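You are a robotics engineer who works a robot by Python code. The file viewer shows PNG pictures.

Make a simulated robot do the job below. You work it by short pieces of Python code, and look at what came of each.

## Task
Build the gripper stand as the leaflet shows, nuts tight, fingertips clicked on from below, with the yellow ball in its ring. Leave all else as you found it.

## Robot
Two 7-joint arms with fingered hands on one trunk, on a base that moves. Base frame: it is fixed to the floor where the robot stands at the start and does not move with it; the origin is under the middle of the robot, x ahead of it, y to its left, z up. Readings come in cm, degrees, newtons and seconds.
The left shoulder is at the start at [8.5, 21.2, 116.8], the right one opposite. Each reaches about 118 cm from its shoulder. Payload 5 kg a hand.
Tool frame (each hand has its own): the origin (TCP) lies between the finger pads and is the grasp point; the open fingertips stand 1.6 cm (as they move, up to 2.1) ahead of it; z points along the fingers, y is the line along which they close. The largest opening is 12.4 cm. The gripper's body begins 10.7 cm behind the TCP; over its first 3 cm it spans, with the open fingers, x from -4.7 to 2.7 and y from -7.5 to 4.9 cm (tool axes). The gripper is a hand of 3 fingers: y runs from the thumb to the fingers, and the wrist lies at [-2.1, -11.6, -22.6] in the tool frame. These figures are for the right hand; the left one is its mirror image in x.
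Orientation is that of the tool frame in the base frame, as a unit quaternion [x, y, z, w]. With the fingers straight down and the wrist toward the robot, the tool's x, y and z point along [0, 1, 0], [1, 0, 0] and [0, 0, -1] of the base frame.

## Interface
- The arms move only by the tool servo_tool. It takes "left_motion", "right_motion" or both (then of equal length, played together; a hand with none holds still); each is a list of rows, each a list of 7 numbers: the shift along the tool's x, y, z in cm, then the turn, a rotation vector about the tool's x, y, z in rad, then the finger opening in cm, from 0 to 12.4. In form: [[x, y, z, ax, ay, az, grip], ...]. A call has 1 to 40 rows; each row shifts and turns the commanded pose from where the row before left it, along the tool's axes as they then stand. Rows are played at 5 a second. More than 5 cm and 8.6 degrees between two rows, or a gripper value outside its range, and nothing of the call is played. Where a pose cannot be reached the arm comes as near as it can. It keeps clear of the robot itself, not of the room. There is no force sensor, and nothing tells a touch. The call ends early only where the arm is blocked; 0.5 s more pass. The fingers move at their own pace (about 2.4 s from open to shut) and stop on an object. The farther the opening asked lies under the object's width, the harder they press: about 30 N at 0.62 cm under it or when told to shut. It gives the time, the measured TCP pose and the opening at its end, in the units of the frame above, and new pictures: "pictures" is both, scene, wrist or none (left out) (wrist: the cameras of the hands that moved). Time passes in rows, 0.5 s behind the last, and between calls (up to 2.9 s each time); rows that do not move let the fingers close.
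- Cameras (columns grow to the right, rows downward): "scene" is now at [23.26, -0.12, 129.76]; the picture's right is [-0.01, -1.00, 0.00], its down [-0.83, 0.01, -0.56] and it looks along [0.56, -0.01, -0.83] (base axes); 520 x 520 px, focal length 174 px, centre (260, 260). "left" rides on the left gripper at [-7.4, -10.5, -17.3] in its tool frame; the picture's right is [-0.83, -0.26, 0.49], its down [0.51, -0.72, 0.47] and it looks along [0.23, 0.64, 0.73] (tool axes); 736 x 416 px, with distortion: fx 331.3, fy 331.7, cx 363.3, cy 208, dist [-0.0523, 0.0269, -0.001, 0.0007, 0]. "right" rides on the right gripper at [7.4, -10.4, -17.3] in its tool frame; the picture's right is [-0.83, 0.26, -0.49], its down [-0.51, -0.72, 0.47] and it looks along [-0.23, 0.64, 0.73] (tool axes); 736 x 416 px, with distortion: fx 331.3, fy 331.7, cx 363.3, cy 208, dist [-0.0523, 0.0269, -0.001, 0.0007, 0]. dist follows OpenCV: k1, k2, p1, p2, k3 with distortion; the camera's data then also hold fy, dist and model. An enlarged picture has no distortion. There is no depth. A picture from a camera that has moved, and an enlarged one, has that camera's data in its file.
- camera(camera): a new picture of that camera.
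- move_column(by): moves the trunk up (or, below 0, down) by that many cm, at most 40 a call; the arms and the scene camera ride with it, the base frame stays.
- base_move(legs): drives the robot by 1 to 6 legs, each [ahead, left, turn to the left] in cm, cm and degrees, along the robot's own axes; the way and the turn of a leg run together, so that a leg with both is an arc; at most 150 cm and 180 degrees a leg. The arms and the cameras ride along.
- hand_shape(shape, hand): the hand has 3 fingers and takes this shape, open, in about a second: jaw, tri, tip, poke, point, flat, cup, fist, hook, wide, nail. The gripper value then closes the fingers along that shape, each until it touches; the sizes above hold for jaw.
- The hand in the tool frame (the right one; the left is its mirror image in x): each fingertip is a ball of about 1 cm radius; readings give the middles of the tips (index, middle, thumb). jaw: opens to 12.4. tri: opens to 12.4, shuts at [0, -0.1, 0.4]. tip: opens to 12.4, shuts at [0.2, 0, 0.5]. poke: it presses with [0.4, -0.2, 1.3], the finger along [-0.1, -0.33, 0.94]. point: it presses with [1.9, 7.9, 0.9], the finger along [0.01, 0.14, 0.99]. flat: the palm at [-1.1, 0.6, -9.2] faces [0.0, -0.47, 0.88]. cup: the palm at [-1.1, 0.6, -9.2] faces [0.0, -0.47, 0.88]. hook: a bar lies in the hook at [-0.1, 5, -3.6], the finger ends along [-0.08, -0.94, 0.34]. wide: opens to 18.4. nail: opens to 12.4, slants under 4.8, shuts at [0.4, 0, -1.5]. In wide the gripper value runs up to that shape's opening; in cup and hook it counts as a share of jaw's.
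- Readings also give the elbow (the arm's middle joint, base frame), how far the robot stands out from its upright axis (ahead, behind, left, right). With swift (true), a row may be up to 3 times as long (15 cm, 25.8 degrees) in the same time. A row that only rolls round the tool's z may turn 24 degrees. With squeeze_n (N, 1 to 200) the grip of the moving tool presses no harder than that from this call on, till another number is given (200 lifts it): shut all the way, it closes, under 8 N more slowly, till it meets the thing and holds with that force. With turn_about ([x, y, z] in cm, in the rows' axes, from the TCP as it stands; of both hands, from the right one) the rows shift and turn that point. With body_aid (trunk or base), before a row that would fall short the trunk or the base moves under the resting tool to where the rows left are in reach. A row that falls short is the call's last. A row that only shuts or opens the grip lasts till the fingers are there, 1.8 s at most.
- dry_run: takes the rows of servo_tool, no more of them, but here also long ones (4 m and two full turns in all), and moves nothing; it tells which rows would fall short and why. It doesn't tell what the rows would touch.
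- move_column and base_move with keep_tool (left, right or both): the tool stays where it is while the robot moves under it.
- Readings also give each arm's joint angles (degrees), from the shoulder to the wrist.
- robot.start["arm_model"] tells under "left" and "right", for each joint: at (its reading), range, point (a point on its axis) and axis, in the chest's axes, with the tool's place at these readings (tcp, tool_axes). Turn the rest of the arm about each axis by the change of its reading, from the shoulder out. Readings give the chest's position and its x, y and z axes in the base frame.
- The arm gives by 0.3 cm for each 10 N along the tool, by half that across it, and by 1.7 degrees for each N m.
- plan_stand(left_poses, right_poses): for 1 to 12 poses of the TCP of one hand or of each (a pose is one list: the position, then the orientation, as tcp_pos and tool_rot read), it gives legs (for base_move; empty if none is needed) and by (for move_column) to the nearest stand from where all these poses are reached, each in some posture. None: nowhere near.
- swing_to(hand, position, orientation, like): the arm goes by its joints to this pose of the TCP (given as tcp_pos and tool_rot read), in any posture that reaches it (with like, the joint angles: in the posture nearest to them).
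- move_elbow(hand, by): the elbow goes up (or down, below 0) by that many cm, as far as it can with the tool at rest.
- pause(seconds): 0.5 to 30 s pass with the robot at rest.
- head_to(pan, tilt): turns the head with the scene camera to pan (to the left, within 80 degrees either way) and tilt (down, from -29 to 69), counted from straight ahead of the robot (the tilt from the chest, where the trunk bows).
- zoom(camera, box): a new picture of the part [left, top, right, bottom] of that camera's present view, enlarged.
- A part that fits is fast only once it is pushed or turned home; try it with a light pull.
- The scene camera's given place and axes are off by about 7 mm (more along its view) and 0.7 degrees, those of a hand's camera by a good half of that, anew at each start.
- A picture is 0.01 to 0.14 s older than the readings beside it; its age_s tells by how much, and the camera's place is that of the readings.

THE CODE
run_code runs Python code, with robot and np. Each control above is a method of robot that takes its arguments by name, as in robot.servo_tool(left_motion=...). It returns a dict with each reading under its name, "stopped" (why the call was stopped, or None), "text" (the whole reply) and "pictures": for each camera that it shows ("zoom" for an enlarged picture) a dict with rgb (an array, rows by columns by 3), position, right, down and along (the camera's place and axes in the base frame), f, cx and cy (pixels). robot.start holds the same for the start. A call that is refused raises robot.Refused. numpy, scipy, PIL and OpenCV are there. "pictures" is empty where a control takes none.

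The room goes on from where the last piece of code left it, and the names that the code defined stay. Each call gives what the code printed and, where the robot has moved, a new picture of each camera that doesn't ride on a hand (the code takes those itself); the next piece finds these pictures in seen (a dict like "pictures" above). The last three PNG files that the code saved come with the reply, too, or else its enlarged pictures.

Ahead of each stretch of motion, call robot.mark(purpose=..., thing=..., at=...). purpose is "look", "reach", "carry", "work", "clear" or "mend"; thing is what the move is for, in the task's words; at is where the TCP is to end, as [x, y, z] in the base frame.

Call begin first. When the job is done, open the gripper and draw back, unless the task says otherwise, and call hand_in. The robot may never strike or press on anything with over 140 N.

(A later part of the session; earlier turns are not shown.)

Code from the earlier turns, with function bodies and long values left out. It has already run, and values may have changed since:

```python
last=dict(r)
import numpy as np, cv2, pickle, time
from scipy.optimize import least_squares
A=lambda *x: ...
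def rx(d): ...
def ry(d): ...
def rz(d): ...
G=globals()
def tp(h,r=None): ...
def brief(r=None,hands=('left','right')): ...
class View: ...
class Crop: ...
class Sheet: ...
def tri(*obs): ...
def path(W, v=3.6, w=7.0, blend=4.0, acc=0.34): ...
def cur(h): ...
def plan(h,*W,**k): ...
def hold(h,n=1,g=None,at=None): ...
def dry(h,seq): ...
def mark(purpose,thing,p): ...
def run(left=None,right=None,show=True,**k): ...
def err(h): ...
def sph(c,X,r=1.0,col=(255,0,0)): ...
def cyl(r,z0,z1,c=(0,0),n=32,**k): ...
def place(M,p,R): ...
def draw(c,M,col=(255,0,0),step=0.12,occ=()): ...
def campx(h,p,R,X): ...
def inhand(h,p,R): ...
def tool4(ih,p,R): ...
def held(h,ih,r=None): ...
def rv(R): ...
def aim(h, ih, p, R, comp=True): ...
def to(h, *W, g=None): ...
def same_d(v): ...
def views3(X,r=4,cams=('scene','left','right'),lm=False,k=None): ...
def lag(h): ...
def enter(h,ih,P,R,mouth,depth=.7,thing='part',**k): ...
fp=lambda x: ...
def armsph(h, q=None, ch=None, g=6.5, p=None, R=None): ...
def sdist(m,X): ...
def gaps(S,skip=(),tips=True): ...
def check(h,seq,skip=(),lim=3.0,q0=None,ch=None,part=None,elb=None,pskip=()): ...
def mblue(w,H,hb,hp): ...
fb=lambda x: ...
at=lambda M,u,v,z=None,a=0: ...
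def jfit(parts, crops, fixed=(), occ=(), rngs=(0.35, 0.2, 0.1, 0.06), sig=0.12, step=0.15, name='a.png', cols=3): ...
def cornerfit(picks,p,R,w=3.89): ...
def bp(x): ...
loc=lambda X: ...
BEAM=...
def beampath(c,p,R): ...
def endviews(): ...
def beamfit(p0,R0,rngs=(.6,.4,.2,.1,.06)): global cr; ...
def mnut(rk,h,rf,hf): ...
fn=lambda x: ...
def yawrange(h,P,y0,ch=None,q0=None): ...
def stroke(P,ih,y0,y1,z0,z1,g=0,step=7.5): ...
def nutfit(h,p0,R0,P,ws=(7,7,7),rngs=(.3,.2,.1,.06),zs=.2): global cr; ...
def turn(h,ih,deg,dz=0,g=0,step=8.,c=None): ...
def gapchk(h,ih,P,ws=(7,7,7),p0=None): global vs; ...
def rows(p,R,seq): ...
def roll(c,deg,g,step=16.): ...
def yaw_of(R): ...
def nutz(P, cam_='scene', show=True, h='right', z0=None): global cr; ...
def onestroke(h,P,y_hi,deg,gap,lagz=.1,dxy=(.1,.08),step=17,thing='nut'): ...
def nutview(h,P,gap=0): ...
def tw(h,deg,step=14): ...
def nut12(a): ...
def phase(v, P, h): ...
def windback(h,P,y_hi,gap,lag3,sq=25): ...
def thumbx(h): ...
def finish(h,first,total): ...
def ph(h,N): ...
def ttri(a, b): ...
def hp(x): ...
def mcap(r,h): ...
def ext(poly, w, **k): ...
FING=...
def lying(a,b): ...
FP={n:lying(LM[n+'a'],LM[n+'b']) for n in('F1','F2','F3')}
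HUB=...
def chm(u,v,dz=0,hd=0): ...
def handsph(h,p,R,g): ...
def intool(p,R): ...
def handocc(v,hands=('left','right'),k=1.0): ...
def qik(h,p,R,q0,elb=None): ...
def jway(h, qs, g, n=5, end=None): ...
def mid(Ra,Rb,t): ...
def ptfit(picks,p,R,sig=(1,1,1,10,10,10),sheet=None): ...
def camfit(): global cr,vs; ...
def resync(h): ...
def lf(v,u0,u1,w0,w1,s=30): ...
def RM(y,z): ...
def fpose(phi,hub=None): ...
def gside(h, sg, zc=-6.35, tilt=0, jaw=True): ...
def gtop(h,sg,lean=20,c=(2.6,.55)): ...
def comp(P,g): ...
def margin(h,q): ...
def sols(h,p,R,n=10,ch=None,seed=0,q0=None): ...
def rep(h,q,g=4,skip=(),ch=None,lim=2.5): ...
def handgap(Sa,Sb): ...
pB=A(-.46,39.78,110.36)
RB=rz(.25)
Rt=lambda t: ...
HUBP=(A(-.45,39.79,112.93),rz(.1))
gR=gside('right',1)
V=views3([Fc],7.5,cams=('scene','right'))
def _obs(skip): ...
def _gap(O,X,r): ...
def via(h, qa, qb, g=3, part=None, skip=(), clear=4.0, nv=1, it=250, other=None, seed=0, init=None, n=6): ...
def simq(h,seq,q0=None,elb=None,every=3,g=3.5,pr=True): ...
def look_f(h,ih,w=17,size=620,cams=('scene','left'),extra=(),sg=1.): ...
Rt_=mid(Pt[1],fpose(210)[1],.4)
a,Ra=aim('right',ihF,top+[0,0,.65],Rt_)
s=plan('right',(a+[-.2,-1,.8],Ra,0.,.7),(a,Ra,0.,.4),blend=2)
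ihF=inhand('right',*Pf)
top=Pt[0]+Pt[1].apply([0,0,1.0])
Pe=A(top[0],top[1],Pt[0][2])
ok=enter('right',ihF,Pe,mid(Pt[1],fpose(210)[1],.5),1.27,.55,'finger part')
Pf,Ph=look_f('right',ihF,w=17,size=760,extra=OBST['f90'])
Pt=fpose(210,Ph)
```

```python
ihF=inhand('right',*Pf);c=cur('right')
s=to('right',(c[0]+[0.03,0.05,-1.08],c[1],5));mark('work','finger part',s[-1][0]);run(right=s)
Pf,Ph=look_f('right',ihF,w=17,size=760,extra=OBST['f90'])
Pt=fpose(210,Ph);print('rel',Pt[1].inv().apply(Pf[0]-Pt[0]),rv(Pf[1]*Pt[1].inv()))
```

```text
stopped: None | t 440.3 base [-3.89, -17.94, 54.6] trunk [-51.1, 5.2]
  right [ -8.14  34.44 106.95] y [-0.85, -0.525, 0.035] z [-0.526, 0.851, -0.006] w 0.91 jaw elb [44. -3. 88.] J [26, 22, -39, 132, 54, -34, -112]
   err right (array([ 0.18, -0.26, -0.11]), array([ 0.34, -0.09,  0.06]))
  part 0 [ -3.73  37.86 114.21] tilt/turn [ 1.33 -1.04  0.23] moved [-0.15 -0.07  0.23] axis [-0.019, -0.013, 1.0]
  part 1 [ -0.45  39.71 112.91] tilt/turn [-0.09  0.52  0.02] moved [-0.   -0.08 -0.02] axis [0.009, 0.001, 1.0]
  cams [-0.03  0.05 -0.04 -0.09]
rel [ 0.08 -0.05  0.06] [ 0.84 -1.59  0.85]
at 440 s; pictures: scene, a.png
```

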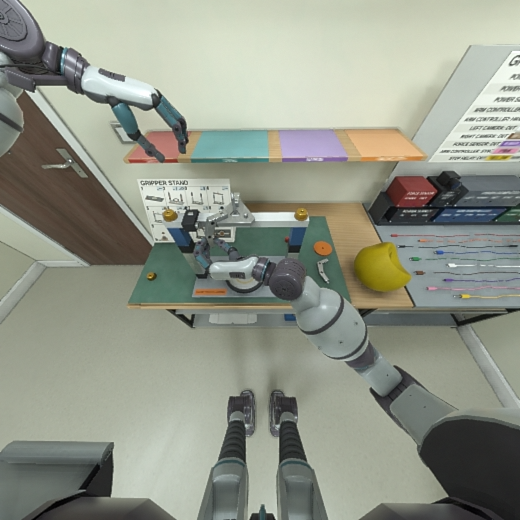

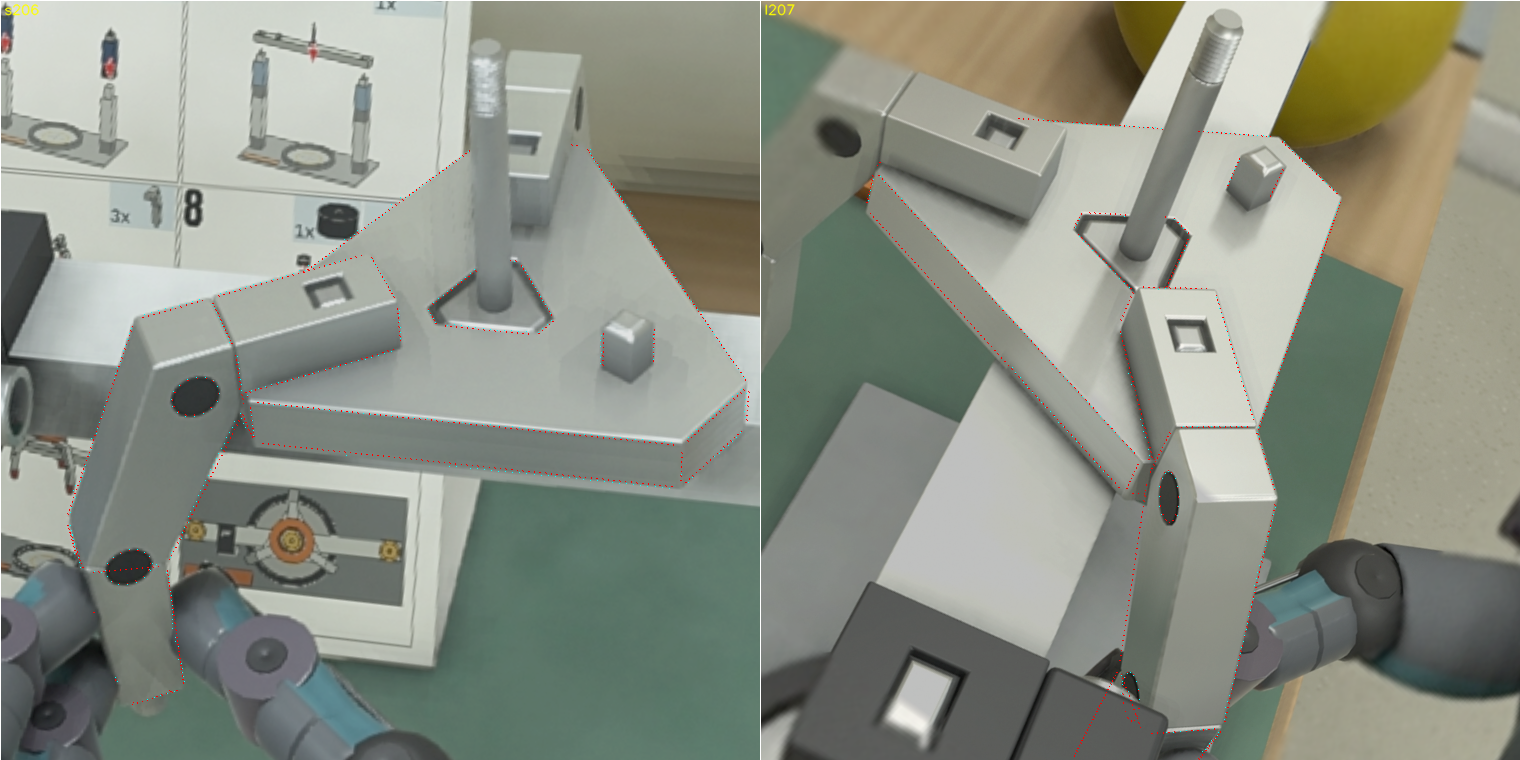

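```python
OBST['f210']=place(FING[:4],*fpose(210))
bc=A(57,40,87.7)
vs_=V[0];vs_.look([bc],12);vl_=V[1];vl_.look([bc],12,4)
cand=[vs_,vl_,VIEWS['l169']]+[v for n,v in VIEWS.items() if v.cam!='left' and n not in(vs_.name,)and (lambda q,d:20<q[0]<v.W-20 and 20<q[1]<v.H-20 and d>0)(v.px(bc)[0],v.pose()[1].inv().apply(bc-v.pose()[0])[2])][::1]
print([(v.name,v.p0.round(0).tolist(),len(v.tiles)) for v in cand])
```

```text
[('s206', [7.0, -0.0, 147.0], 2), ('l207', [-28.0, 38.0, 140.0], 5), ('l169', [-7.0, 27.0, 141.0], 4), ('S4', [0.0, -6.0, 147.0], 10), ('S5', [0.0, -6.0, 147.0], 4), ('S6', [0.0, -6.0, 147.0], 0), ('S7', [0.0, -6.0, 147.0], 2), ('S8', [0.0, -6.0, 147.0], 0), ('s15', [0.0, -6.0, 147.0], 0), ('s17', [0.0, -6.0, 147.0], 0), ('s18', [0.0, -5.0, 147.0], 3), ('s21', [0.0, -5.0, 147.0], 0), ('s24', [0.0, -6.0, 147.0], 0), ('s31', [0.0, -6.0, 147.0], 0), ('s34', [0.0, -5.0, 147.0], 2), ('s39', [0.0, -6.0, 147.0], 2), ('s43', [0.0, -6.0, 147.0], 0), ('s44', [0.0, -6.0, 147.0], 0), ('s45', [0.0, -6.0, 147.0], 0), ('s46', [0.0, -6.0, 147.0], 0), ('s49', [1.0, -6.0, 147.0], 0), ('s50', [0.0, -5.0, 147.0], 0), ('s51', [0.0, -6.0, 147.0], 0), ('s52', [0.0, -5.0, 147.0], 0), ('s57', [0.0, -5.0, 147.0], 0), ('s61', [0.0, -6.0, 147.0], 4), ('s64', [0.0, -5.0, 147.0], 0), ('s67', [0.0, -5.0, 147.0], 0), ('s70', [0.0, -5.0, 147.0], 0), ('s73', [0.0, -5.0, 147.0], 0), ('s76', [0.0, -6.0, 147.0], 0), ('s80', [0.0, -6.0, 147.0], 0), ('s81', [0.0, -6.0, 147.0], 0), ('s84', [0.0, -6.0, 147.0], 0), ('s87', [0.0, -6.0, 147.0], 0), ('s90', [0.0, -6.0, 147.0], 0), ('s93', [0.0, -6.0, 147.0], 0), ('r95', [6.0, 45.0, 132.0], 0), ('s96', [0.0, -5.0, 147.0], 0), ('s97', [0.0, -6.0, 147.0], 0), ('s98', [0.0, -5.0, 147.0], 0), ('s99', [0.0, -6.0, 147.0], 0), ('s100', [0.0, -6.0, 147.0], 0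), ('s101', [0.0, -5.0, 147.0], 0), ('r102', [23.0, 52.0, 132.0], 0), ('s106', [0.0, -5.0, 147.0], 3), ('s109', [0.0, -6.0, 147.0], 0), ('s116', [0.0, -6.0, 147.0], 0), ('s119', [0.0, -6.0, 147.0], 0), ('s122', [0.0, -6.0, 147.0], 0), ('s123', [0.0, -5.0, 147.0], 0), ('s124', [0.0, -6.0, 147.0], 0), ('s125', [0.0, -5.0, 147.0], 0), ('s126', [0.0, -6.0, 147.0], 0), ('s127', [0.0, -6.0, 147.0], 0), ('SH', [0.0, -5.0, 147.0], 6), ('SN', [7.0, 6.0, 147.0], 6), ('s144', [7.0, 6.0, 147.0], 1), ('s148', [7.0, 6.0, 147.0], 2), ('s151', [7.0, 6.0, 147.0], 1), ('s154', [7.0, 6.0, 147.0], 1), ('s157', [7.0, 6.0, 147.0], 1), ('s161', [7.0, 6.0, 147.0], 2), ('s168', [7.0, 6.0, 147.0], 1), ('s171', [7.0, 6.0, 147.0], 1), ('s174', [7.0, 6.0, 147.0], 1), ('s177', [7.0, -0.0, 147.0], 1), ('s179', [7.0, -0.0, 147.0], 1), ('s181', [7.0, -0.0, 147.0], 1), ('s183', [7.0, -0.0, 147.0], 1), ('s186', [7.0, -0.0, 147.0], 1), ('s189', [7.0, -0.0, 147.0], 1), ('s191', [7.0, -0.0, 147.0], 1), ('s193', [7.0, -0.0, 147.0], 1), ('s195', [7.0, -0.0, 147.0], 2), ('s197', [7.0, -0.0, 147.0], 1), ('s200', [7.0, -0.0, 147.0], 1), ('s202', [7.0, -0.0, 147.0], 1), ('s204', [7.0, -0.0, 147.0], 1)]
at 440 s; pictures: 1138_zoom.png, 1139_zoom.png
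```

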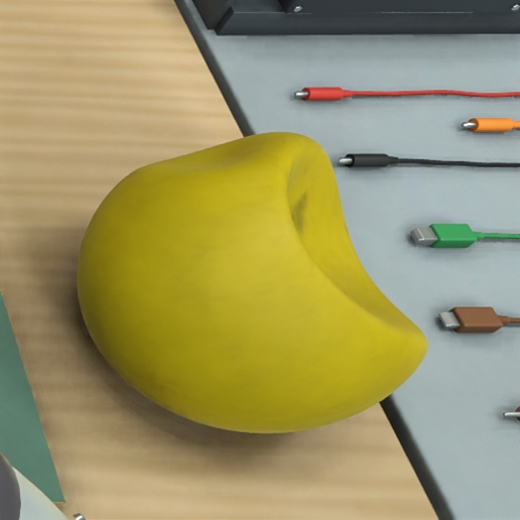

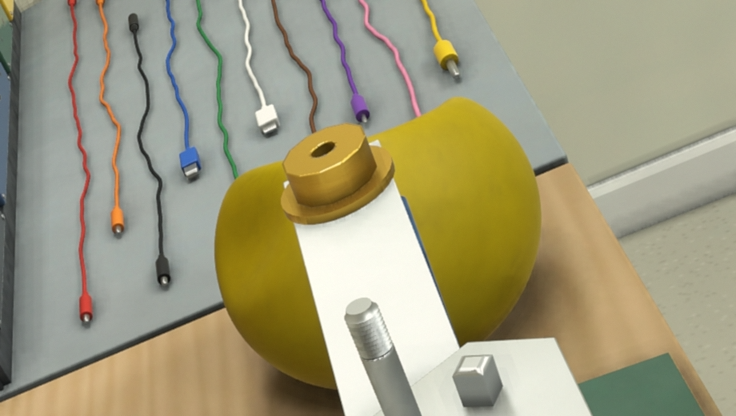

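```python
def ballmask(c):
    hsv=cv2.cvtColor(cv2.GaussianBlur(c.img,(0,0),1),cv2.COLOR_RGB2HSV);m=((hsv[...,0]>=22)&(hsv[...,0]<=36)&(hsv[...,1]>165)&(hsv[...,2]>25)).astype(np.uint8)
    m=cv2.morphologyEx(m,cv2.MORPH_OPEN,np.ones((5,5),np.uint8));n,lab,st,_=cv2.connectedComponentsWithStats(m)
    return (lab==1+st[1:,4].argmax()).astype(np.uint8)
cs=[Crop(VIEWS[n],bc,32,(560,560)) for n in('s206','l169','S4')];RAY=[]
for c_ in cs:
    m=ballmask(c_);ct=max(cv2.findContours(m,cv2.RETR_EXTERNAL,cv2.CHAIN_APPROX_NONE)[0],key=len)[::6,0]+.5
    for q in ct: c_.show[int(q[1]),int(q[0])]=(255,0,0);RAY.append(c_.v.ray(c_.ton(q)))
O_=np.array([r[0] for r in RAY]);D_=np.array([r[1] for r in RAY])
def f(x):
    d=np.linalg.norm(np.cross(x[:3]-O_,D_),axis=1)-x[3];return np.r_[np.where(d<0,-.15*np.tanh(-d/.15)*1.5,d)/.1,(x[2]-x[3]-77.3)/.3]
x=least_squares(f,np.r_[bc,10.3]).x;print(x)
for c_ in cs: sph(c_,x[:3],x[3],(0,0,255))
sh=Sheet(cs,3)
```

```text
[57.89 40.27 84.35 10.33]
at 440 s; pictures: a.png
```

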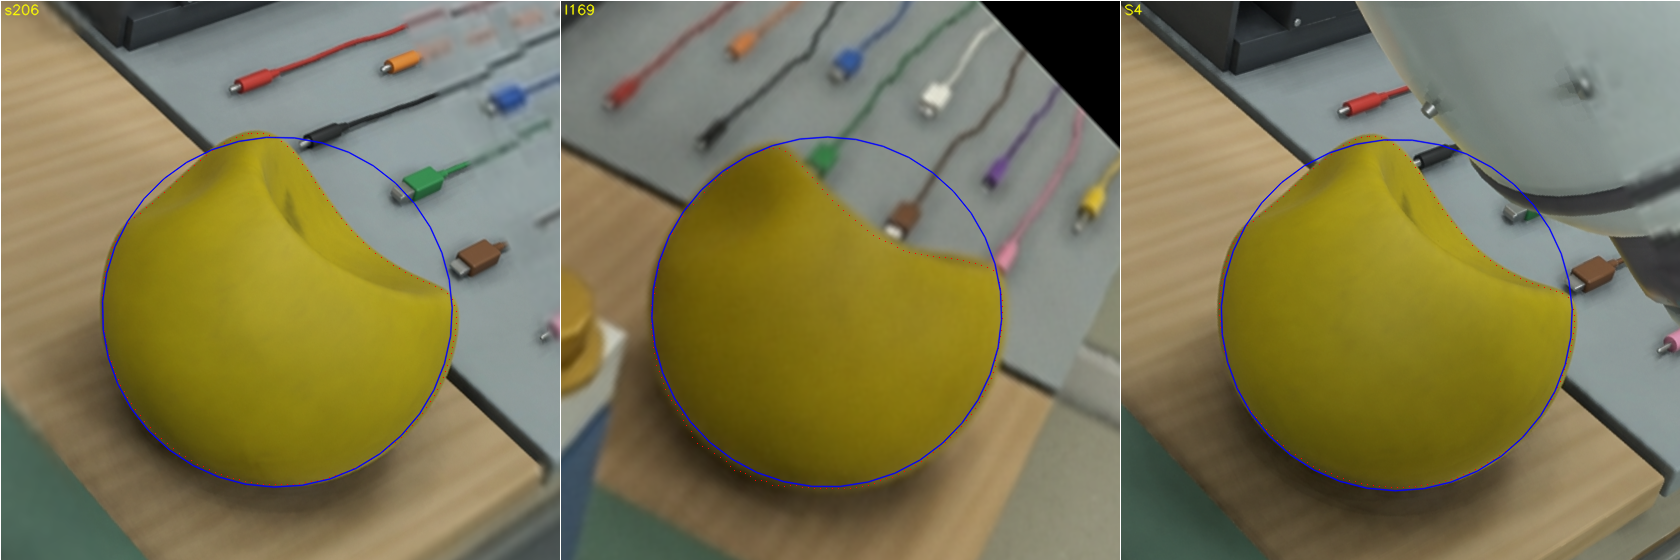

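```python
BALLC=x[:3].copy();BALLR=x[3]
for o in([(454,298),(996,269),(1572,297)],[(255,131),(772,146),(1365,134)]):
    X,e=tri(*[sh(*q) for q in o]);print(X,e,np.linalg.norm(X-BALLC))
OBST['ball']=[cyl(np.sqrt(10.7**2-max(0,z0-BALLC[2]-1)**2),z0,z1,BALLC[:2],n=16) for z0,z1 in((77,88),(88,91),(91,93.5),(93.5,95.2),(95.2,96.2))]
gR2=(gR[0],gR[1]*rx(5))
pk,Rk=comp(FP['F2'],gR2);print(pk,Rk.as_matrix())
c=cur('right');zt=c[1].apply([0,0,1])
W=[(c[0]-zt*3.5+[0,0,-.5],c[1],3.3,.6),(A(4,27,101),mid(c[1],Rk,.12),3.6),(A(24,27,92),mid(c[1],Rk,.55),3.9),(pk+[-1,-2,8],Rk,3.9),(pk+[0,0,3.2],Rk,3.9,.5)]
s=hold('right',3,3.3)+path([(c[0],c[1],3.3)]+W,blend=6)
simq('right',s,g=3.5,every=4);check('right',s,lim=5);dry('right',s)
```

```text
[63.61 32.78 88.94] [0.27 0.42 0.17] 10.481378570653225
[59.45 46.93 92.49] [0.29 0.22 0.23] 10.630279131057044
[35.21 38.26 78.81] [[ 0.42 -0.9   0.08]
 [-0.91 -0.42  0.04]
 [-0.   -0.09 -1.  ]]
0 [ -8.  35. 107.] J [27, 22, -40, 132, 54, -34, -110] m 12 elb [44. -3. 88.] | f210 0.8(tip), beam 2.0(tip), hub 4.7(thumb)
4 [ -7.  32. 107.] J [26, 27, -42, 135, 51, -30, -106] m 9 elb [48. -4. 90.] | f210 1.7(tip), beam 4.6(tip)
8 [  4.  28. 101.] J [19, 46, -37, 142, 57, -27, -100] m 2 elb [61. -9. 98.] | 
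12 [17. 27. 95.] J [20, 64, -32, 140, 75, -33, -92] m 3 elb [ 71.  -9. 110.] | 
16 [27. 30. 90.] J [32, 66, -34, 128, 89, -57, -86] m 15 elb [ 71.  -5. 113.] | 
20 [34. 36. 86.] J [51, 57, -46, 107, 93, -83, -79] m 32 elb [ 67.   5. 110.] | 
23 [35. 38. 82.] J [55, 55, -52, 100, 93, -81, -83] m 34 elb [ 66.   7. 110.] | F2 1.6(tip), table 4.7(finger), ball 4.8(camera)
right 24 rows ikerr 0.0 end J [ 55.  55. -52. 100.  93. -81. -83.] elb [ 66.   7. 110.] | gaps: f210 0.7(tip@0), F2 1.7(tip@23), beam 2.0(tip@0), hub 4.7(thumb@0), table 4.7(finger@23), ball 4.8(camera@23)
right 24 rows: every row is in reach
right fingertips at the last pose, as now bent (base frame): [[49.5, 10.1, 81.3], [49.7, 12.5, 81.3], [52.6, 10.5, 81.7]]
at 440 s; pictures: scene
```

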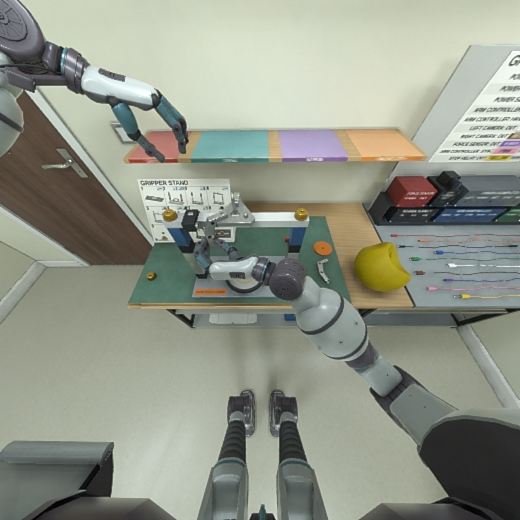

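```python
pk,Rk=comp(FP['F2'],gR)
W=[(c[0]-zt*3.5+[0,0,-.7],c[1],3.3,.6),(A(3,27.5,98),rz(8)*mid(c[1],Rk,.08),3.6),(A(24,28,90),rz(8)*mid(c[1],Rk,.55),3.9),(pk+[-1.5,-2,7],Rk,3.9),(pk+[0,0,3.2],Rk,3.9,.5)]
s=hold('right',3,3.3)+path([(c[0],c[1],3.3)]+W,blend=6)
simq('right',s,g=3.5,every=4);check('right',s,lim=5);r=dry('right',s)
assert 'every row' in r['text']
mark('reach','finger part',s[-1][0]);run(right=s)
Fc=FP['F2'][0]+FP['F2'][1].apply([3.5,0,-3.5])
V=views3([Fc],7.5,cams=('scene','right'))
cs=[Crop(v,Fc,16,(640,640),gamma=.8) for v in V]
occ=handocc(V[1],('right',),1.15)
(pf,Rf),=jfit([(FING,*FP['F2'],(.3,.3,.03,.2,.2,2))],cs,occ=occ,sig=.08)
vl=View('left');same_d(vl);vl.look([HUBP[0]],8);V[0].look([HUBP[0]],8)
Sheet([Crop(v,HUBP[0],20,(640,640),gamma=.8) for v in(V[0],vl)],2,'b.png')
```

```text
0 [ -8.  35. 107.] J [27, 22, -40, 132, 54, -34, -110] m 12 elb [44. -3. 88.] | f210 0.8(tip), beam 2.0(tip), hub 4.7(thumb)
4 [ -7.  32. 106.] J [27, 28, -42, 135, 52, -29, -107] m 9 elb [49. -3. 90.] | f210 1.7(tip), beam 4.7(tip)
8 [ 3. 28. 99.] J [37, 55, -58, 135, 87, -12, -127] m 9 elb [ 66.  -1. 105.] | 
12 [16. 28. 93.] J [38, 69, -53, 133, 101, -27, -119] m 10 elb [ 72.  -4. 115.] | 
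16 [27. 30. 89.] J [46, 70, -52, 123, 103, -51, -101] m 20 elb [ 73.  -2. 117.] | 
20 [33. 36. 86.] J [58, 60, -57, 106, 102, -75, -84] m 38 elb [ 69.   6. 114.] | 
23 [35. 38. 82.] J [59, 57, -59, 97, 102, -77, -87] m 37 elb [ 67.   8. 113.] | F2 1.8(tip), ball 3.2(camera), table 4.9(thumb)
right 24 rows ikerr 0.0 end J [ 59.  57. -59.  97. 102. -77. -87.] elb [ 67.   8. 113.] | gaps: f210 0.7(tip@0), F2 1.9(tip@23), beam 2.0(tip@0), ball 3.2(camera@23), hub 4.7(thumb@0), table 4.9(thumb@23)
right 24 rows: every row is in reach
right fingertips at the last pose, as now bent (base frame): [[49.4, 10.1, 81.4], [49.7, 12.5, 81.4], [52.5, 10.5, 81.5]]
stopped: None | t 446.8 base [-3.9, -17.94, 54.6] trunk [-51.1, 5.2]
  right [35.56 38.1  81.79] y [-0.907, -0.421, -0.002] z [0.003, -0.003, -1.0] w 3.85 jaw elb [ 66.   6. 109.] J [51, 54, -47, 98, 97, -83, -86]
   err right (array([ 0.36, -0.17, -0.22]), array([-0.17, -0.19, -0.05]))
  part 0 [37.83 46.77 78.34] tilt/turn [ 0.05 -0.01 -0.91] moved [ 0.42  0.07 -0.02] axis [-0.407, 0.913, 0.001]
  cams [0.   0.02 0.03 0.03]
at 447 s; pictures: scene, a.png, b.png
```

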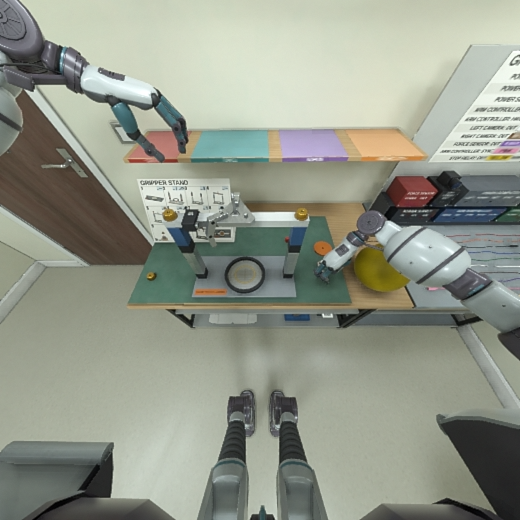

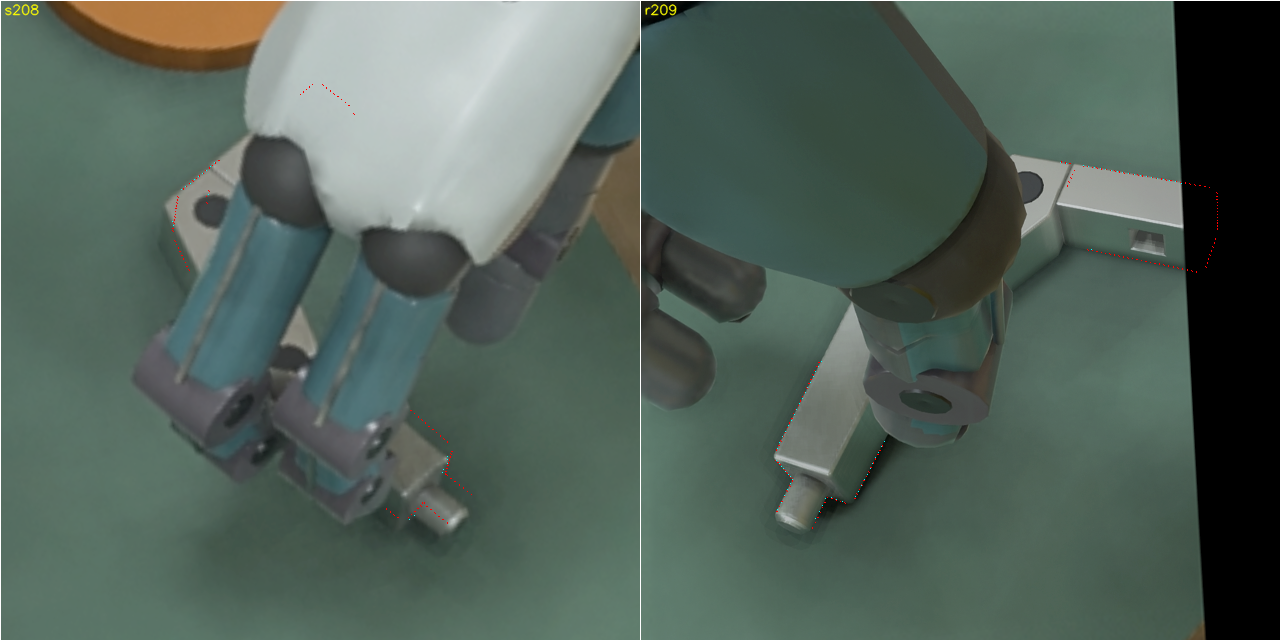

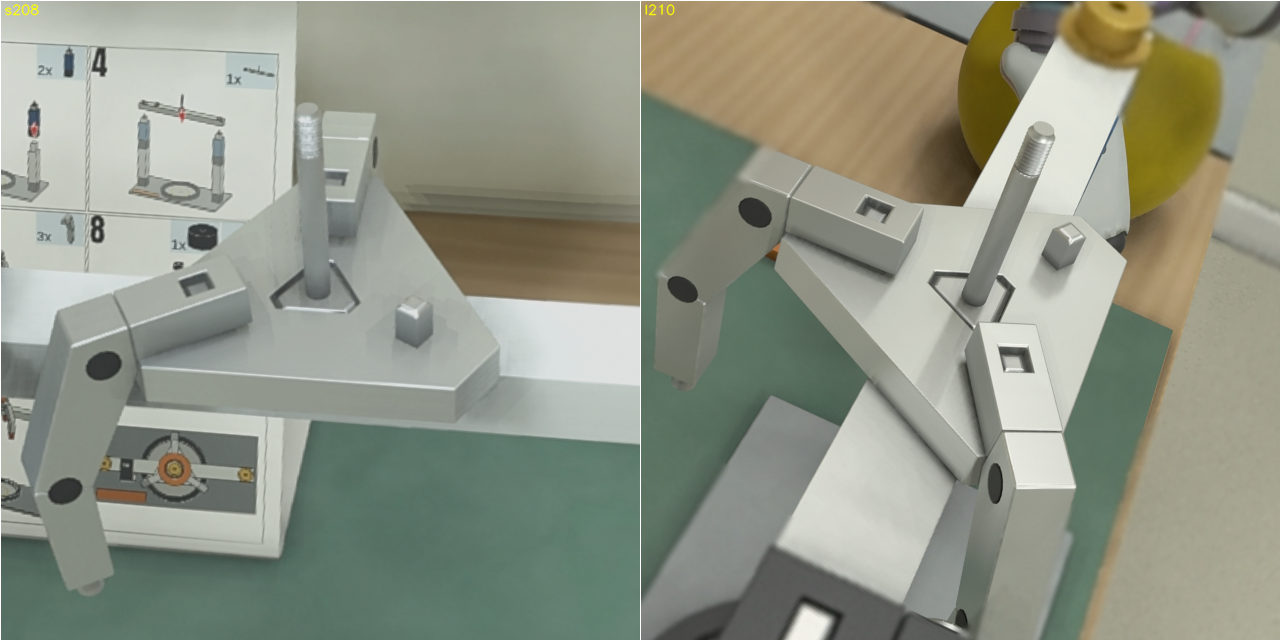

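```python
FP['F2']=(.6*pf+.4*FP['F2'][0],mid(FP['F2'][1],Rf,.6));pk,Rk=comp(FP['F2'],gR)
e=err('right')[0];t=pk-e*[.8,.8,.3]
s=to('right',(t+[0,0,.9],Rk,2),(t,Rk,2),g=3.5);check('right',s,lim=3)
mark('reach','finger part',t);run(right=s+[s[-1]]+[(t,Rk,0.)]*2,squeeze_n=28)
print(last['right_fingertips'])
ihF=inhand('right',*FP['F2']);print(ihF[0])
OBST.pop('F2',None)
# handover
gL=gtop('left',1,12)
qRn=A(last['right_joint angles']);qLn=A(last['left_joint angles']);qLp=qik('left',*comp(fpose(330),gL),A(124,42,-98,135,62,-76,66));print(rep('left',qLp,2))
for p,ang in[(A(8,30,122),(258,12,-20)),(A(12,29,120),(265,15,-20)),(A(14,30,116),(270,15,-22)),(A(10,28,116),(262,10,-15))]:
    R=rz(ang[0])*rx(ang[1])*ry(ang[2])
    qr=qik('right',*tool4(ihF,p,R),A(35,40,-22,125,130,-80,-120));ql=qik('left',*comp((p,R),gL),A(104,52,-76,128,115,-52,-15))
    print(p,ang,'\n R',rep('right',qr,2,lim=9),'\n L',rep('left',ql,4,lim=9),'\n',handgap(armsph('right',qr,None,2),armsph('left',ql,None,4)),campx('right',*tool4(ihF,p,R),[p]),campx('left',*comp((p,R),gL),[p]))
```

```text
right 4 rows ikerr 0.0 end J [ 53.  54. -53.  95.  98. -79. -88.] elb [ 65.   7. 109.] | gaps: F2 0.4(tip@2), ball 0.9(camera@3), table 1.8(thumb@3)
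stopped: None | t 449.4 base [-3.89, -17.94, 54.6] trunk [-51.1, 5.2]
  right [35.52 38.3  78.93] y [-0.911, -0.412, -0.002] z [0.003, -0.003, -1.0] w 1.17 jaw elb [ 65.   6. 108.] J [50, 53, -48, 95, 95, -82, -88]
   err right (array([ 0.43, -0.17,  0.07]), array([-0.2 , -0.18, -0.07]))
[[0.78, 1.24, 0.49], [-1.52, 1.39, 0.29], [-0.03, -1.77, 0.28]]
[-6.82 -5.43  0.56]
J [119, 41, -94, 136, 60, -82, 66] m 7 elb [-42.  26. 140.] | hub -0.2(tip), beam 0.6(tip)
[  8.  30. 122.] (258, 12, -20) 
 R J [30, 25, -8, 133, 123, -82, -110] m 11 elb [48.  0. 91.] |  
 L J [89, 44, -53, 124, 118, -74, -21] m 20 elb [-45.  23. 123.] |  
 (np.float64(4.73721561805474), 'finger', 'tip') [[436. 411.  23.]] [[335. 303.  24.]]
[ 12.  29. 120.] (265, 15, -20) 
 R J [30, 31, -6, 129, 132, -89, -114] m 14 elb [53. -0. 93.] |  
 L J [90, 44, -58, 128, 111, -64, -13] m 16 elb [-45.  23. 123.] |  
 (np.float64(4.737215618054797), 'finger', 'tip') [[436. 411.  23.]] [[335. 303.  24.]]
[ 14.  30. 116.] (270, 15, -22) 
 R J [30, 34, -9, 123, 136, -94, -121] m 21 elb [55. -1. 94.] |  
 L J [90, 43, -65, 128, 105, -58, -9] m 16 elb [-44.  23. 123.] | hub 8.0(thumb) 
 (np.float64(4.737215618054737), 'finger', 'tip') [[436. 411.  23.]] [[335. 303.  24.]]
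[ 10.  28. 116.] (262, 10, -15) 
 R J [24, 28, -8, 129, 126, -88, -126] m 14 elb [51. -5. 91.] |  
 L J [93, 47, -66, 132, 107, -62, -16] m 12 elb [-47.  22. 125.] |  
 (np.float64(4.737215618054736), 'finger', 'tip') [[436. 411.  23.]] [[335. 303.  24.]]
at 449 s; pictures: scene
```

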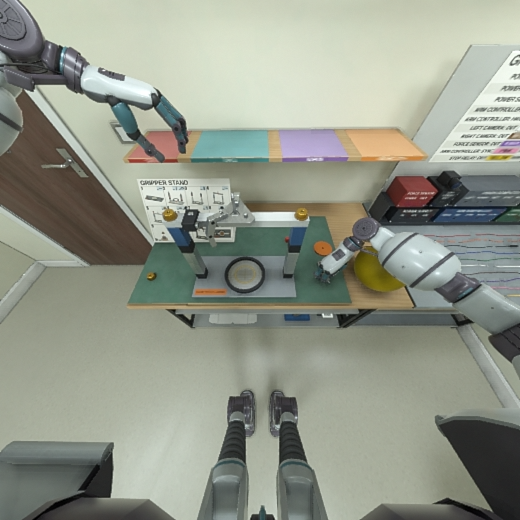

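```python
gL=gtop('left',1,18,(2.7,.58))
pHo,RHo=A(13,29,117),rz(268)*rx(13)*ry(-20)
ar,Rr=tool4(ihF,pHo,RHo);al,Rl=comp((pHo,RHo),gL);zl=Rl.apply([0,0,1]);print(al,zl,Rl.apply([0,1,0]))
c=cur('right')
sR=plan('right',(c[0]+[-.5,0,5],c[1],0.,.6),(A(29,31,96),mid(c[1],Rr,.3),0.),(ar+[3,-1,-4],mid(c[1],Rr,.85),0.),(ar,Rr,0.,.6),blend=7)
simq('right',sR,g=2,every=4);qr=check('right',sR,lim=5,part=(FING,ihF),pskip=('table',));dry('right',sR)
c=cur('left')
sL=plan('left',(A(-2,38,131),mid(c[1],Rl,.6),4.2),(al-zl*4.5,Rl,4.2,.6),blend=8)
sL=hold('left',max(0,len(sR)-len(sL)+2))+sL
ql=check('left',sL,lim=6);dry('left',sL)
print(handgap(armsph('right',qr,None,2),armsph('left',ql,None,4.2)),len(sR),len(sL))
```

```text
[ 12.46  26.33 118.93] [ 0.22 -0.04 -0.97] [ 0.97 -0.03  0.22]
0 [35. 38. 80.] J [51, 53, -49, 96, 96, -81, -87] m 33 elb [ 65.   6. 108.] | ball 1.6(camera), table 2.8(thumb)
4 [32. 35. 89.] J [52, 60, -47, 107, 108, -78, -90] m 36 elb [ 69.   4. 112.] | 
8 [26. 28. 99.] J [41, 65, -34, 120, 125, -73, -108] m 24 elb [ 71.  -1. 114.] | 
12 [ 19.  22. 107.] J [27, 54, -16, 126, 133, -80, -121] m 17 elb [ 66.  -5. 104.] | 
16 [ 15.  21. 112.] J [28, 36, -9, 126, 135, -90, -123] m 18 elb [56. -2. 95.] | 
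17 [ 14.  22. 113.] J [28, 34, -9, 126, 135, -91, -122] m 18 elb [55. -2. 94.] | 
right 18 rows ikerr 0.0 end J [  28.   34.   -9.  126.  135.  -91. -122.] elb [55. -2. 94.] | gaps: ball 1.6(camera@0), blueR* 2.5(PART@10), disc* 2.7(PART@0), table 2.8(thumb@0), postR* 3.6(PART@7)
right 18 rows: every row is in reach
right fingertips at the last pose, as now bent (base frame): [[23.0, 8.2, 112.1], [23.0, 8.9, 114.3], [25.1, 10.5, 111.9]]
left 20 rows ikerr 0.0 end J [ 92.  44. -57. 131. 103. -64.  -6.] elb [-45.  24. 124.] | gaps: 
left 20 rows: every row is in reach
left fingertips at the last pose, as now bent (base frame): [[26.6, 12.6, 123.5], [28.0, 14.4, 123.4], [22.4, 16.9, 122.2]]
(np.float64(7.848769807660175), 'finger', 'tip') 18 20
at 449 s; pictures: scene
```

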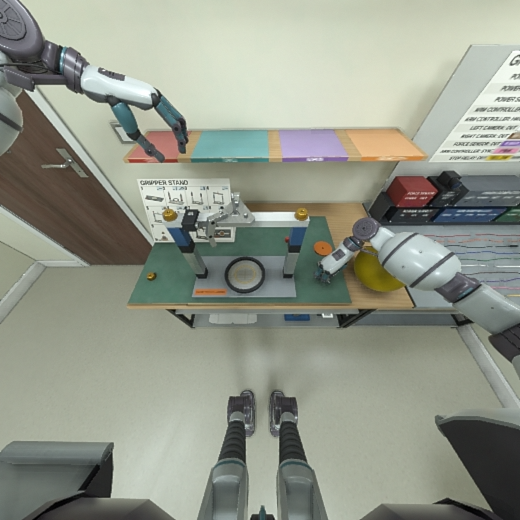

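```python
c=cur('right')
sR=plan('right',(c[0]+[-.7,0,5],c[1],0.,.6),(A(30,28.5,96),mid(c[1],Rr,.3),0.),(ar+[3.5,-1.5,-4],mid(c[1],Rr,.85),0.),(ar,Rr,0.,.6),blend=7)
check('right',sR,lim=5,part=(FING,ihF),pskip=('table',))
mark('carry','finger part',ar);run(left=sL,right=sR)
pp,Rp=held('right',ihF);Fc=pp+Rp.apply([3,0,-2.5]);V=views3([Fc],7.5)
cs=[Crop(v,Fc,18,(600,600),gamma=.8) for v in V]
occ=handocc(V[0],('left','right'),1.15)
(p1,R1),=jfit([(FING,pp,Rp,(.4,.4,.4,3,3,3))],cs,occ=occ,sig=.2,rngs=(.5,.35,.2,.1,.06))
print(last['left_fingertips'],last['right_fingertips'])
```

```text
right 18 rows ikerr 0.0 end J [  28.   34.   -9.  126.  135.  -91. -123.] elb [55. -2. 94.] | gaps: ball 1.6(camera@0), disc* 2.8(PART@0), table 2.8(thumb@0), blueR* 4.0(PART@10)
stopped: None | t 453.9 base [-3.9, -17.94, 54.6] trunk [-51.1, 5.2]
  left [ 11.38  26.59 123.26] y [0.973, -0.036, 0.227] z [0.225, -0.039, -0.973] w 3.86 jaw elb [-47.  23. 129.] J [100, 47, -66, 131, 106, -57, -8]
  right [ 14.59  21.22 112.29] y [-0.112, -0.937, 0.33] z [-0.972, 0.035, -0.231] w 1.05 jaw elb [ 65.  -1. 104.] J [34, 51, -24, 125, 144, -79, -138]
   err left (array([-0.07,  0.08, -0.05]), array([ 0.24, -0.11, -0.08]))
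   err right (array([ 0.26, -0.29, -0.42]), array([ 0.22, -0.08, -0.03]))
  part 0 [ 13.19  29.01 116.71] tilt/turn [ 1.77 -1.41  0.03] moved [-0.07  0.32  0.11] axis [-0.223, 0.317, 0.922]
  cams [-0.09 -0.04 -0.19 -0.36  0.16  0.05]
[[-0.83, 2.99, 0.44], [1.56, 2.95, 0.5], [0.06, -3.06, 0.39]] [[0.78, 1.24, 0.49], [-1.52, 1.39, 0.29], [-0.03, -1.77, 0.28]]
at 454 s; pictures: scene, a.png
```

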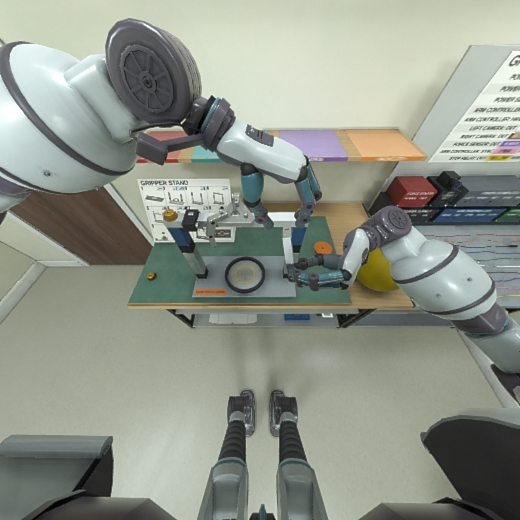

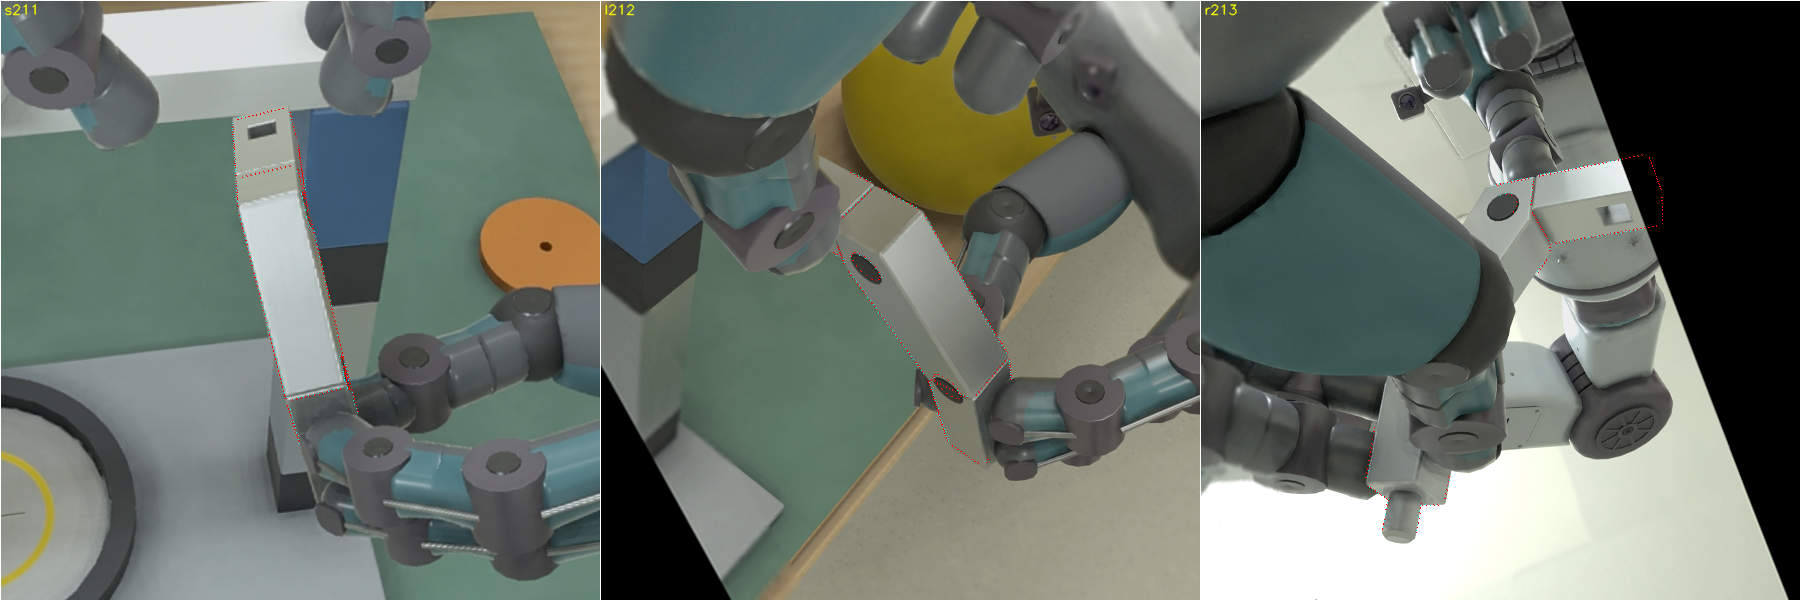

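```python
ihF=inhand('right',p1,R1)
al,Rl=comp((p1,R1),gL);e=err('left')[0];zl=Rl.apply([0,0,1])
s=to('left',(al-e-zl*1.5,Rl,3),(al-e,Rl,2),g=3.4)
mark('reach','finger part',al);run(left=s)
pp,Rp=held('right',ihF)
print('tips in part frame',[Rp.inv().apply(tp('left')[0]+tp('left')[1].apply(t_)-pp).round(2) for t_ in last['left_fingertips']])
V=views3([pp+Rp.apply([3,0,-1])],6)
cs=[Crop(v,pp+Rp.apply([3,0,-1]),13,(600,600),gamma=.8) for v in V]
for c_ in cs: draw(c_,place(FING,pp,Rp),occ=handocc(V[0]))
sh=Sheet(cs,3)
```

```text
stopped: None | t 455.3 base [-3.9, -17.94, 54.6] trunk [-51.1, 5.2]
  left [ 12.65  26.22 118.7 ] y [0.969, -0.044, 0.243] z [0.243, -0.006, -0.97] w 3.39 jaw elb [-46.  23. 127.] J [96, 47, -69, 134, 99, -54, -8]
   err left (array([-0.02,  0.02,  0.12]), array([ 0.17,  0.33, -0.04]))
tips in part frame [array([3.98, 2.77, 0.25]), array([1.83, 2.67, 1.12]), array([ 3.19, -2.69,  0.64])]
at 455 s; pictures: scene, a.png
```

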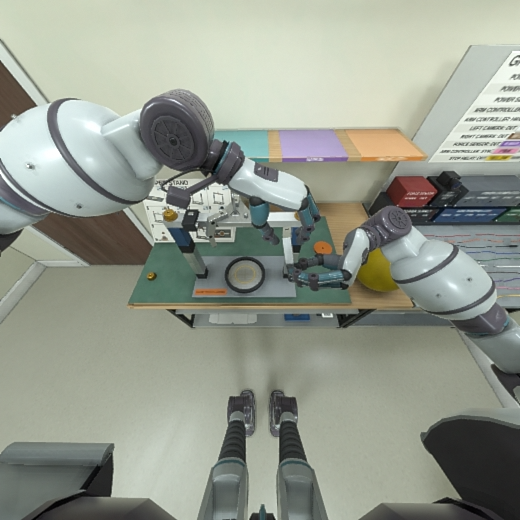

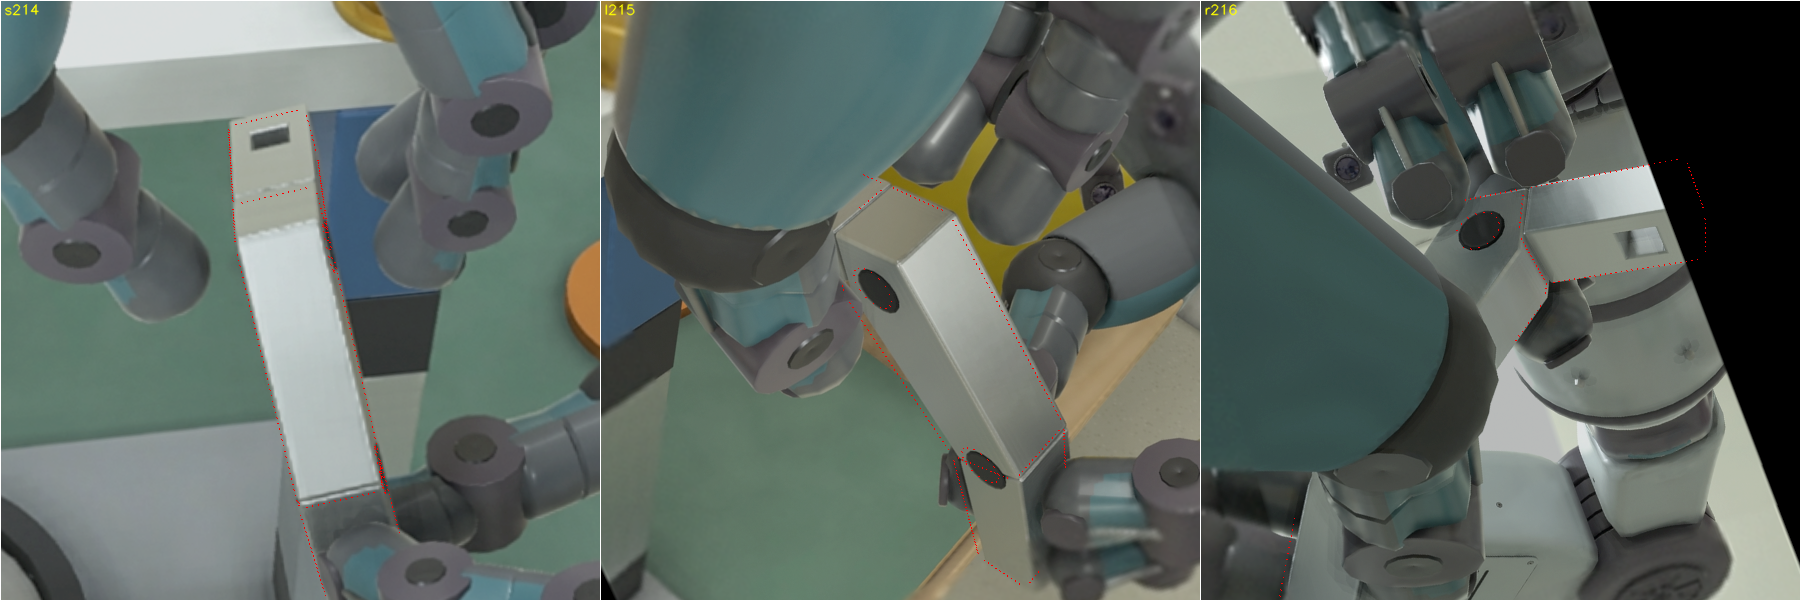

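```python
c=cur('left');t=c[0]+Rp.apply([-.2,0,-.22])
run(left=[(t,c[1],3.0)]+[(t,c[1],0.)]*2,squeeze_n=28)
pp,Rp=held('right',ihF);brief(hands=('right',))
print('tips in part frame',[Rp.inv().apply(tp('left')[0]+tp('left')[1].apply(t_)-pp).round(2) for t_ in last['left_fingertips']])
V=views3([pp+Rp.apply([3,0,-1])],6)
cs=[Crop(v,pp+Rp.apply([3,0,-2]),15,(600,600),gamma=.8) for v in V]
(p1,R1),=jfit([(FING,pp,Rp,(.3,.3,.3,3,3,3))],cs,occ=handocc(V[0],k=1.15),sig=.2)
```

```text
stopped: None | t 457.0 base [-3.9, -17.94, 54.6] trunk [-51.1, 5.2]
  left [ 12.8   26.44 118.32] y [0.968, -0.044, 0.246] z [0.246, -0.005, -0.969] w 1.34 jaw elb [-46.  22. 127.] J [96, 47, -70, 134, 98, -53, -8]
   err left (array([ 0.06,  0.13, -0.  ]), array([ 0.21,  0.18, -0.04]))
stopped: None | t 457.0 base [-3.9, -17.94, 54.6] trunk [-51.1, 5.2]
  right [ 14.59  21.22 112.32] y [-0.112, -0.937, 0.33] z [-0.972, 0.035, -0.231] w 1.05 jaw elb [ 65.  -1. 104.] J [34, 51, -24, 126, 144, -79, -138]
tips in part frame [array([ 3.68,  1.56, -0.03]), array([1.27, 1.66, 0.72]), array([ 2.91, -1.59,  0.4 ])]
  part 0 [ 13.2   28.99 116.79] tilt/turn [0.06 0.52 0.5 ] moved [ 0.   -0.03  0.05] axis [-0.218, 0.314, 0.924]
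  cams [-0.09 -0.02 -0.32 -0.22  0.16  0.18]
at 457 s; pictures: scene, a.png
```

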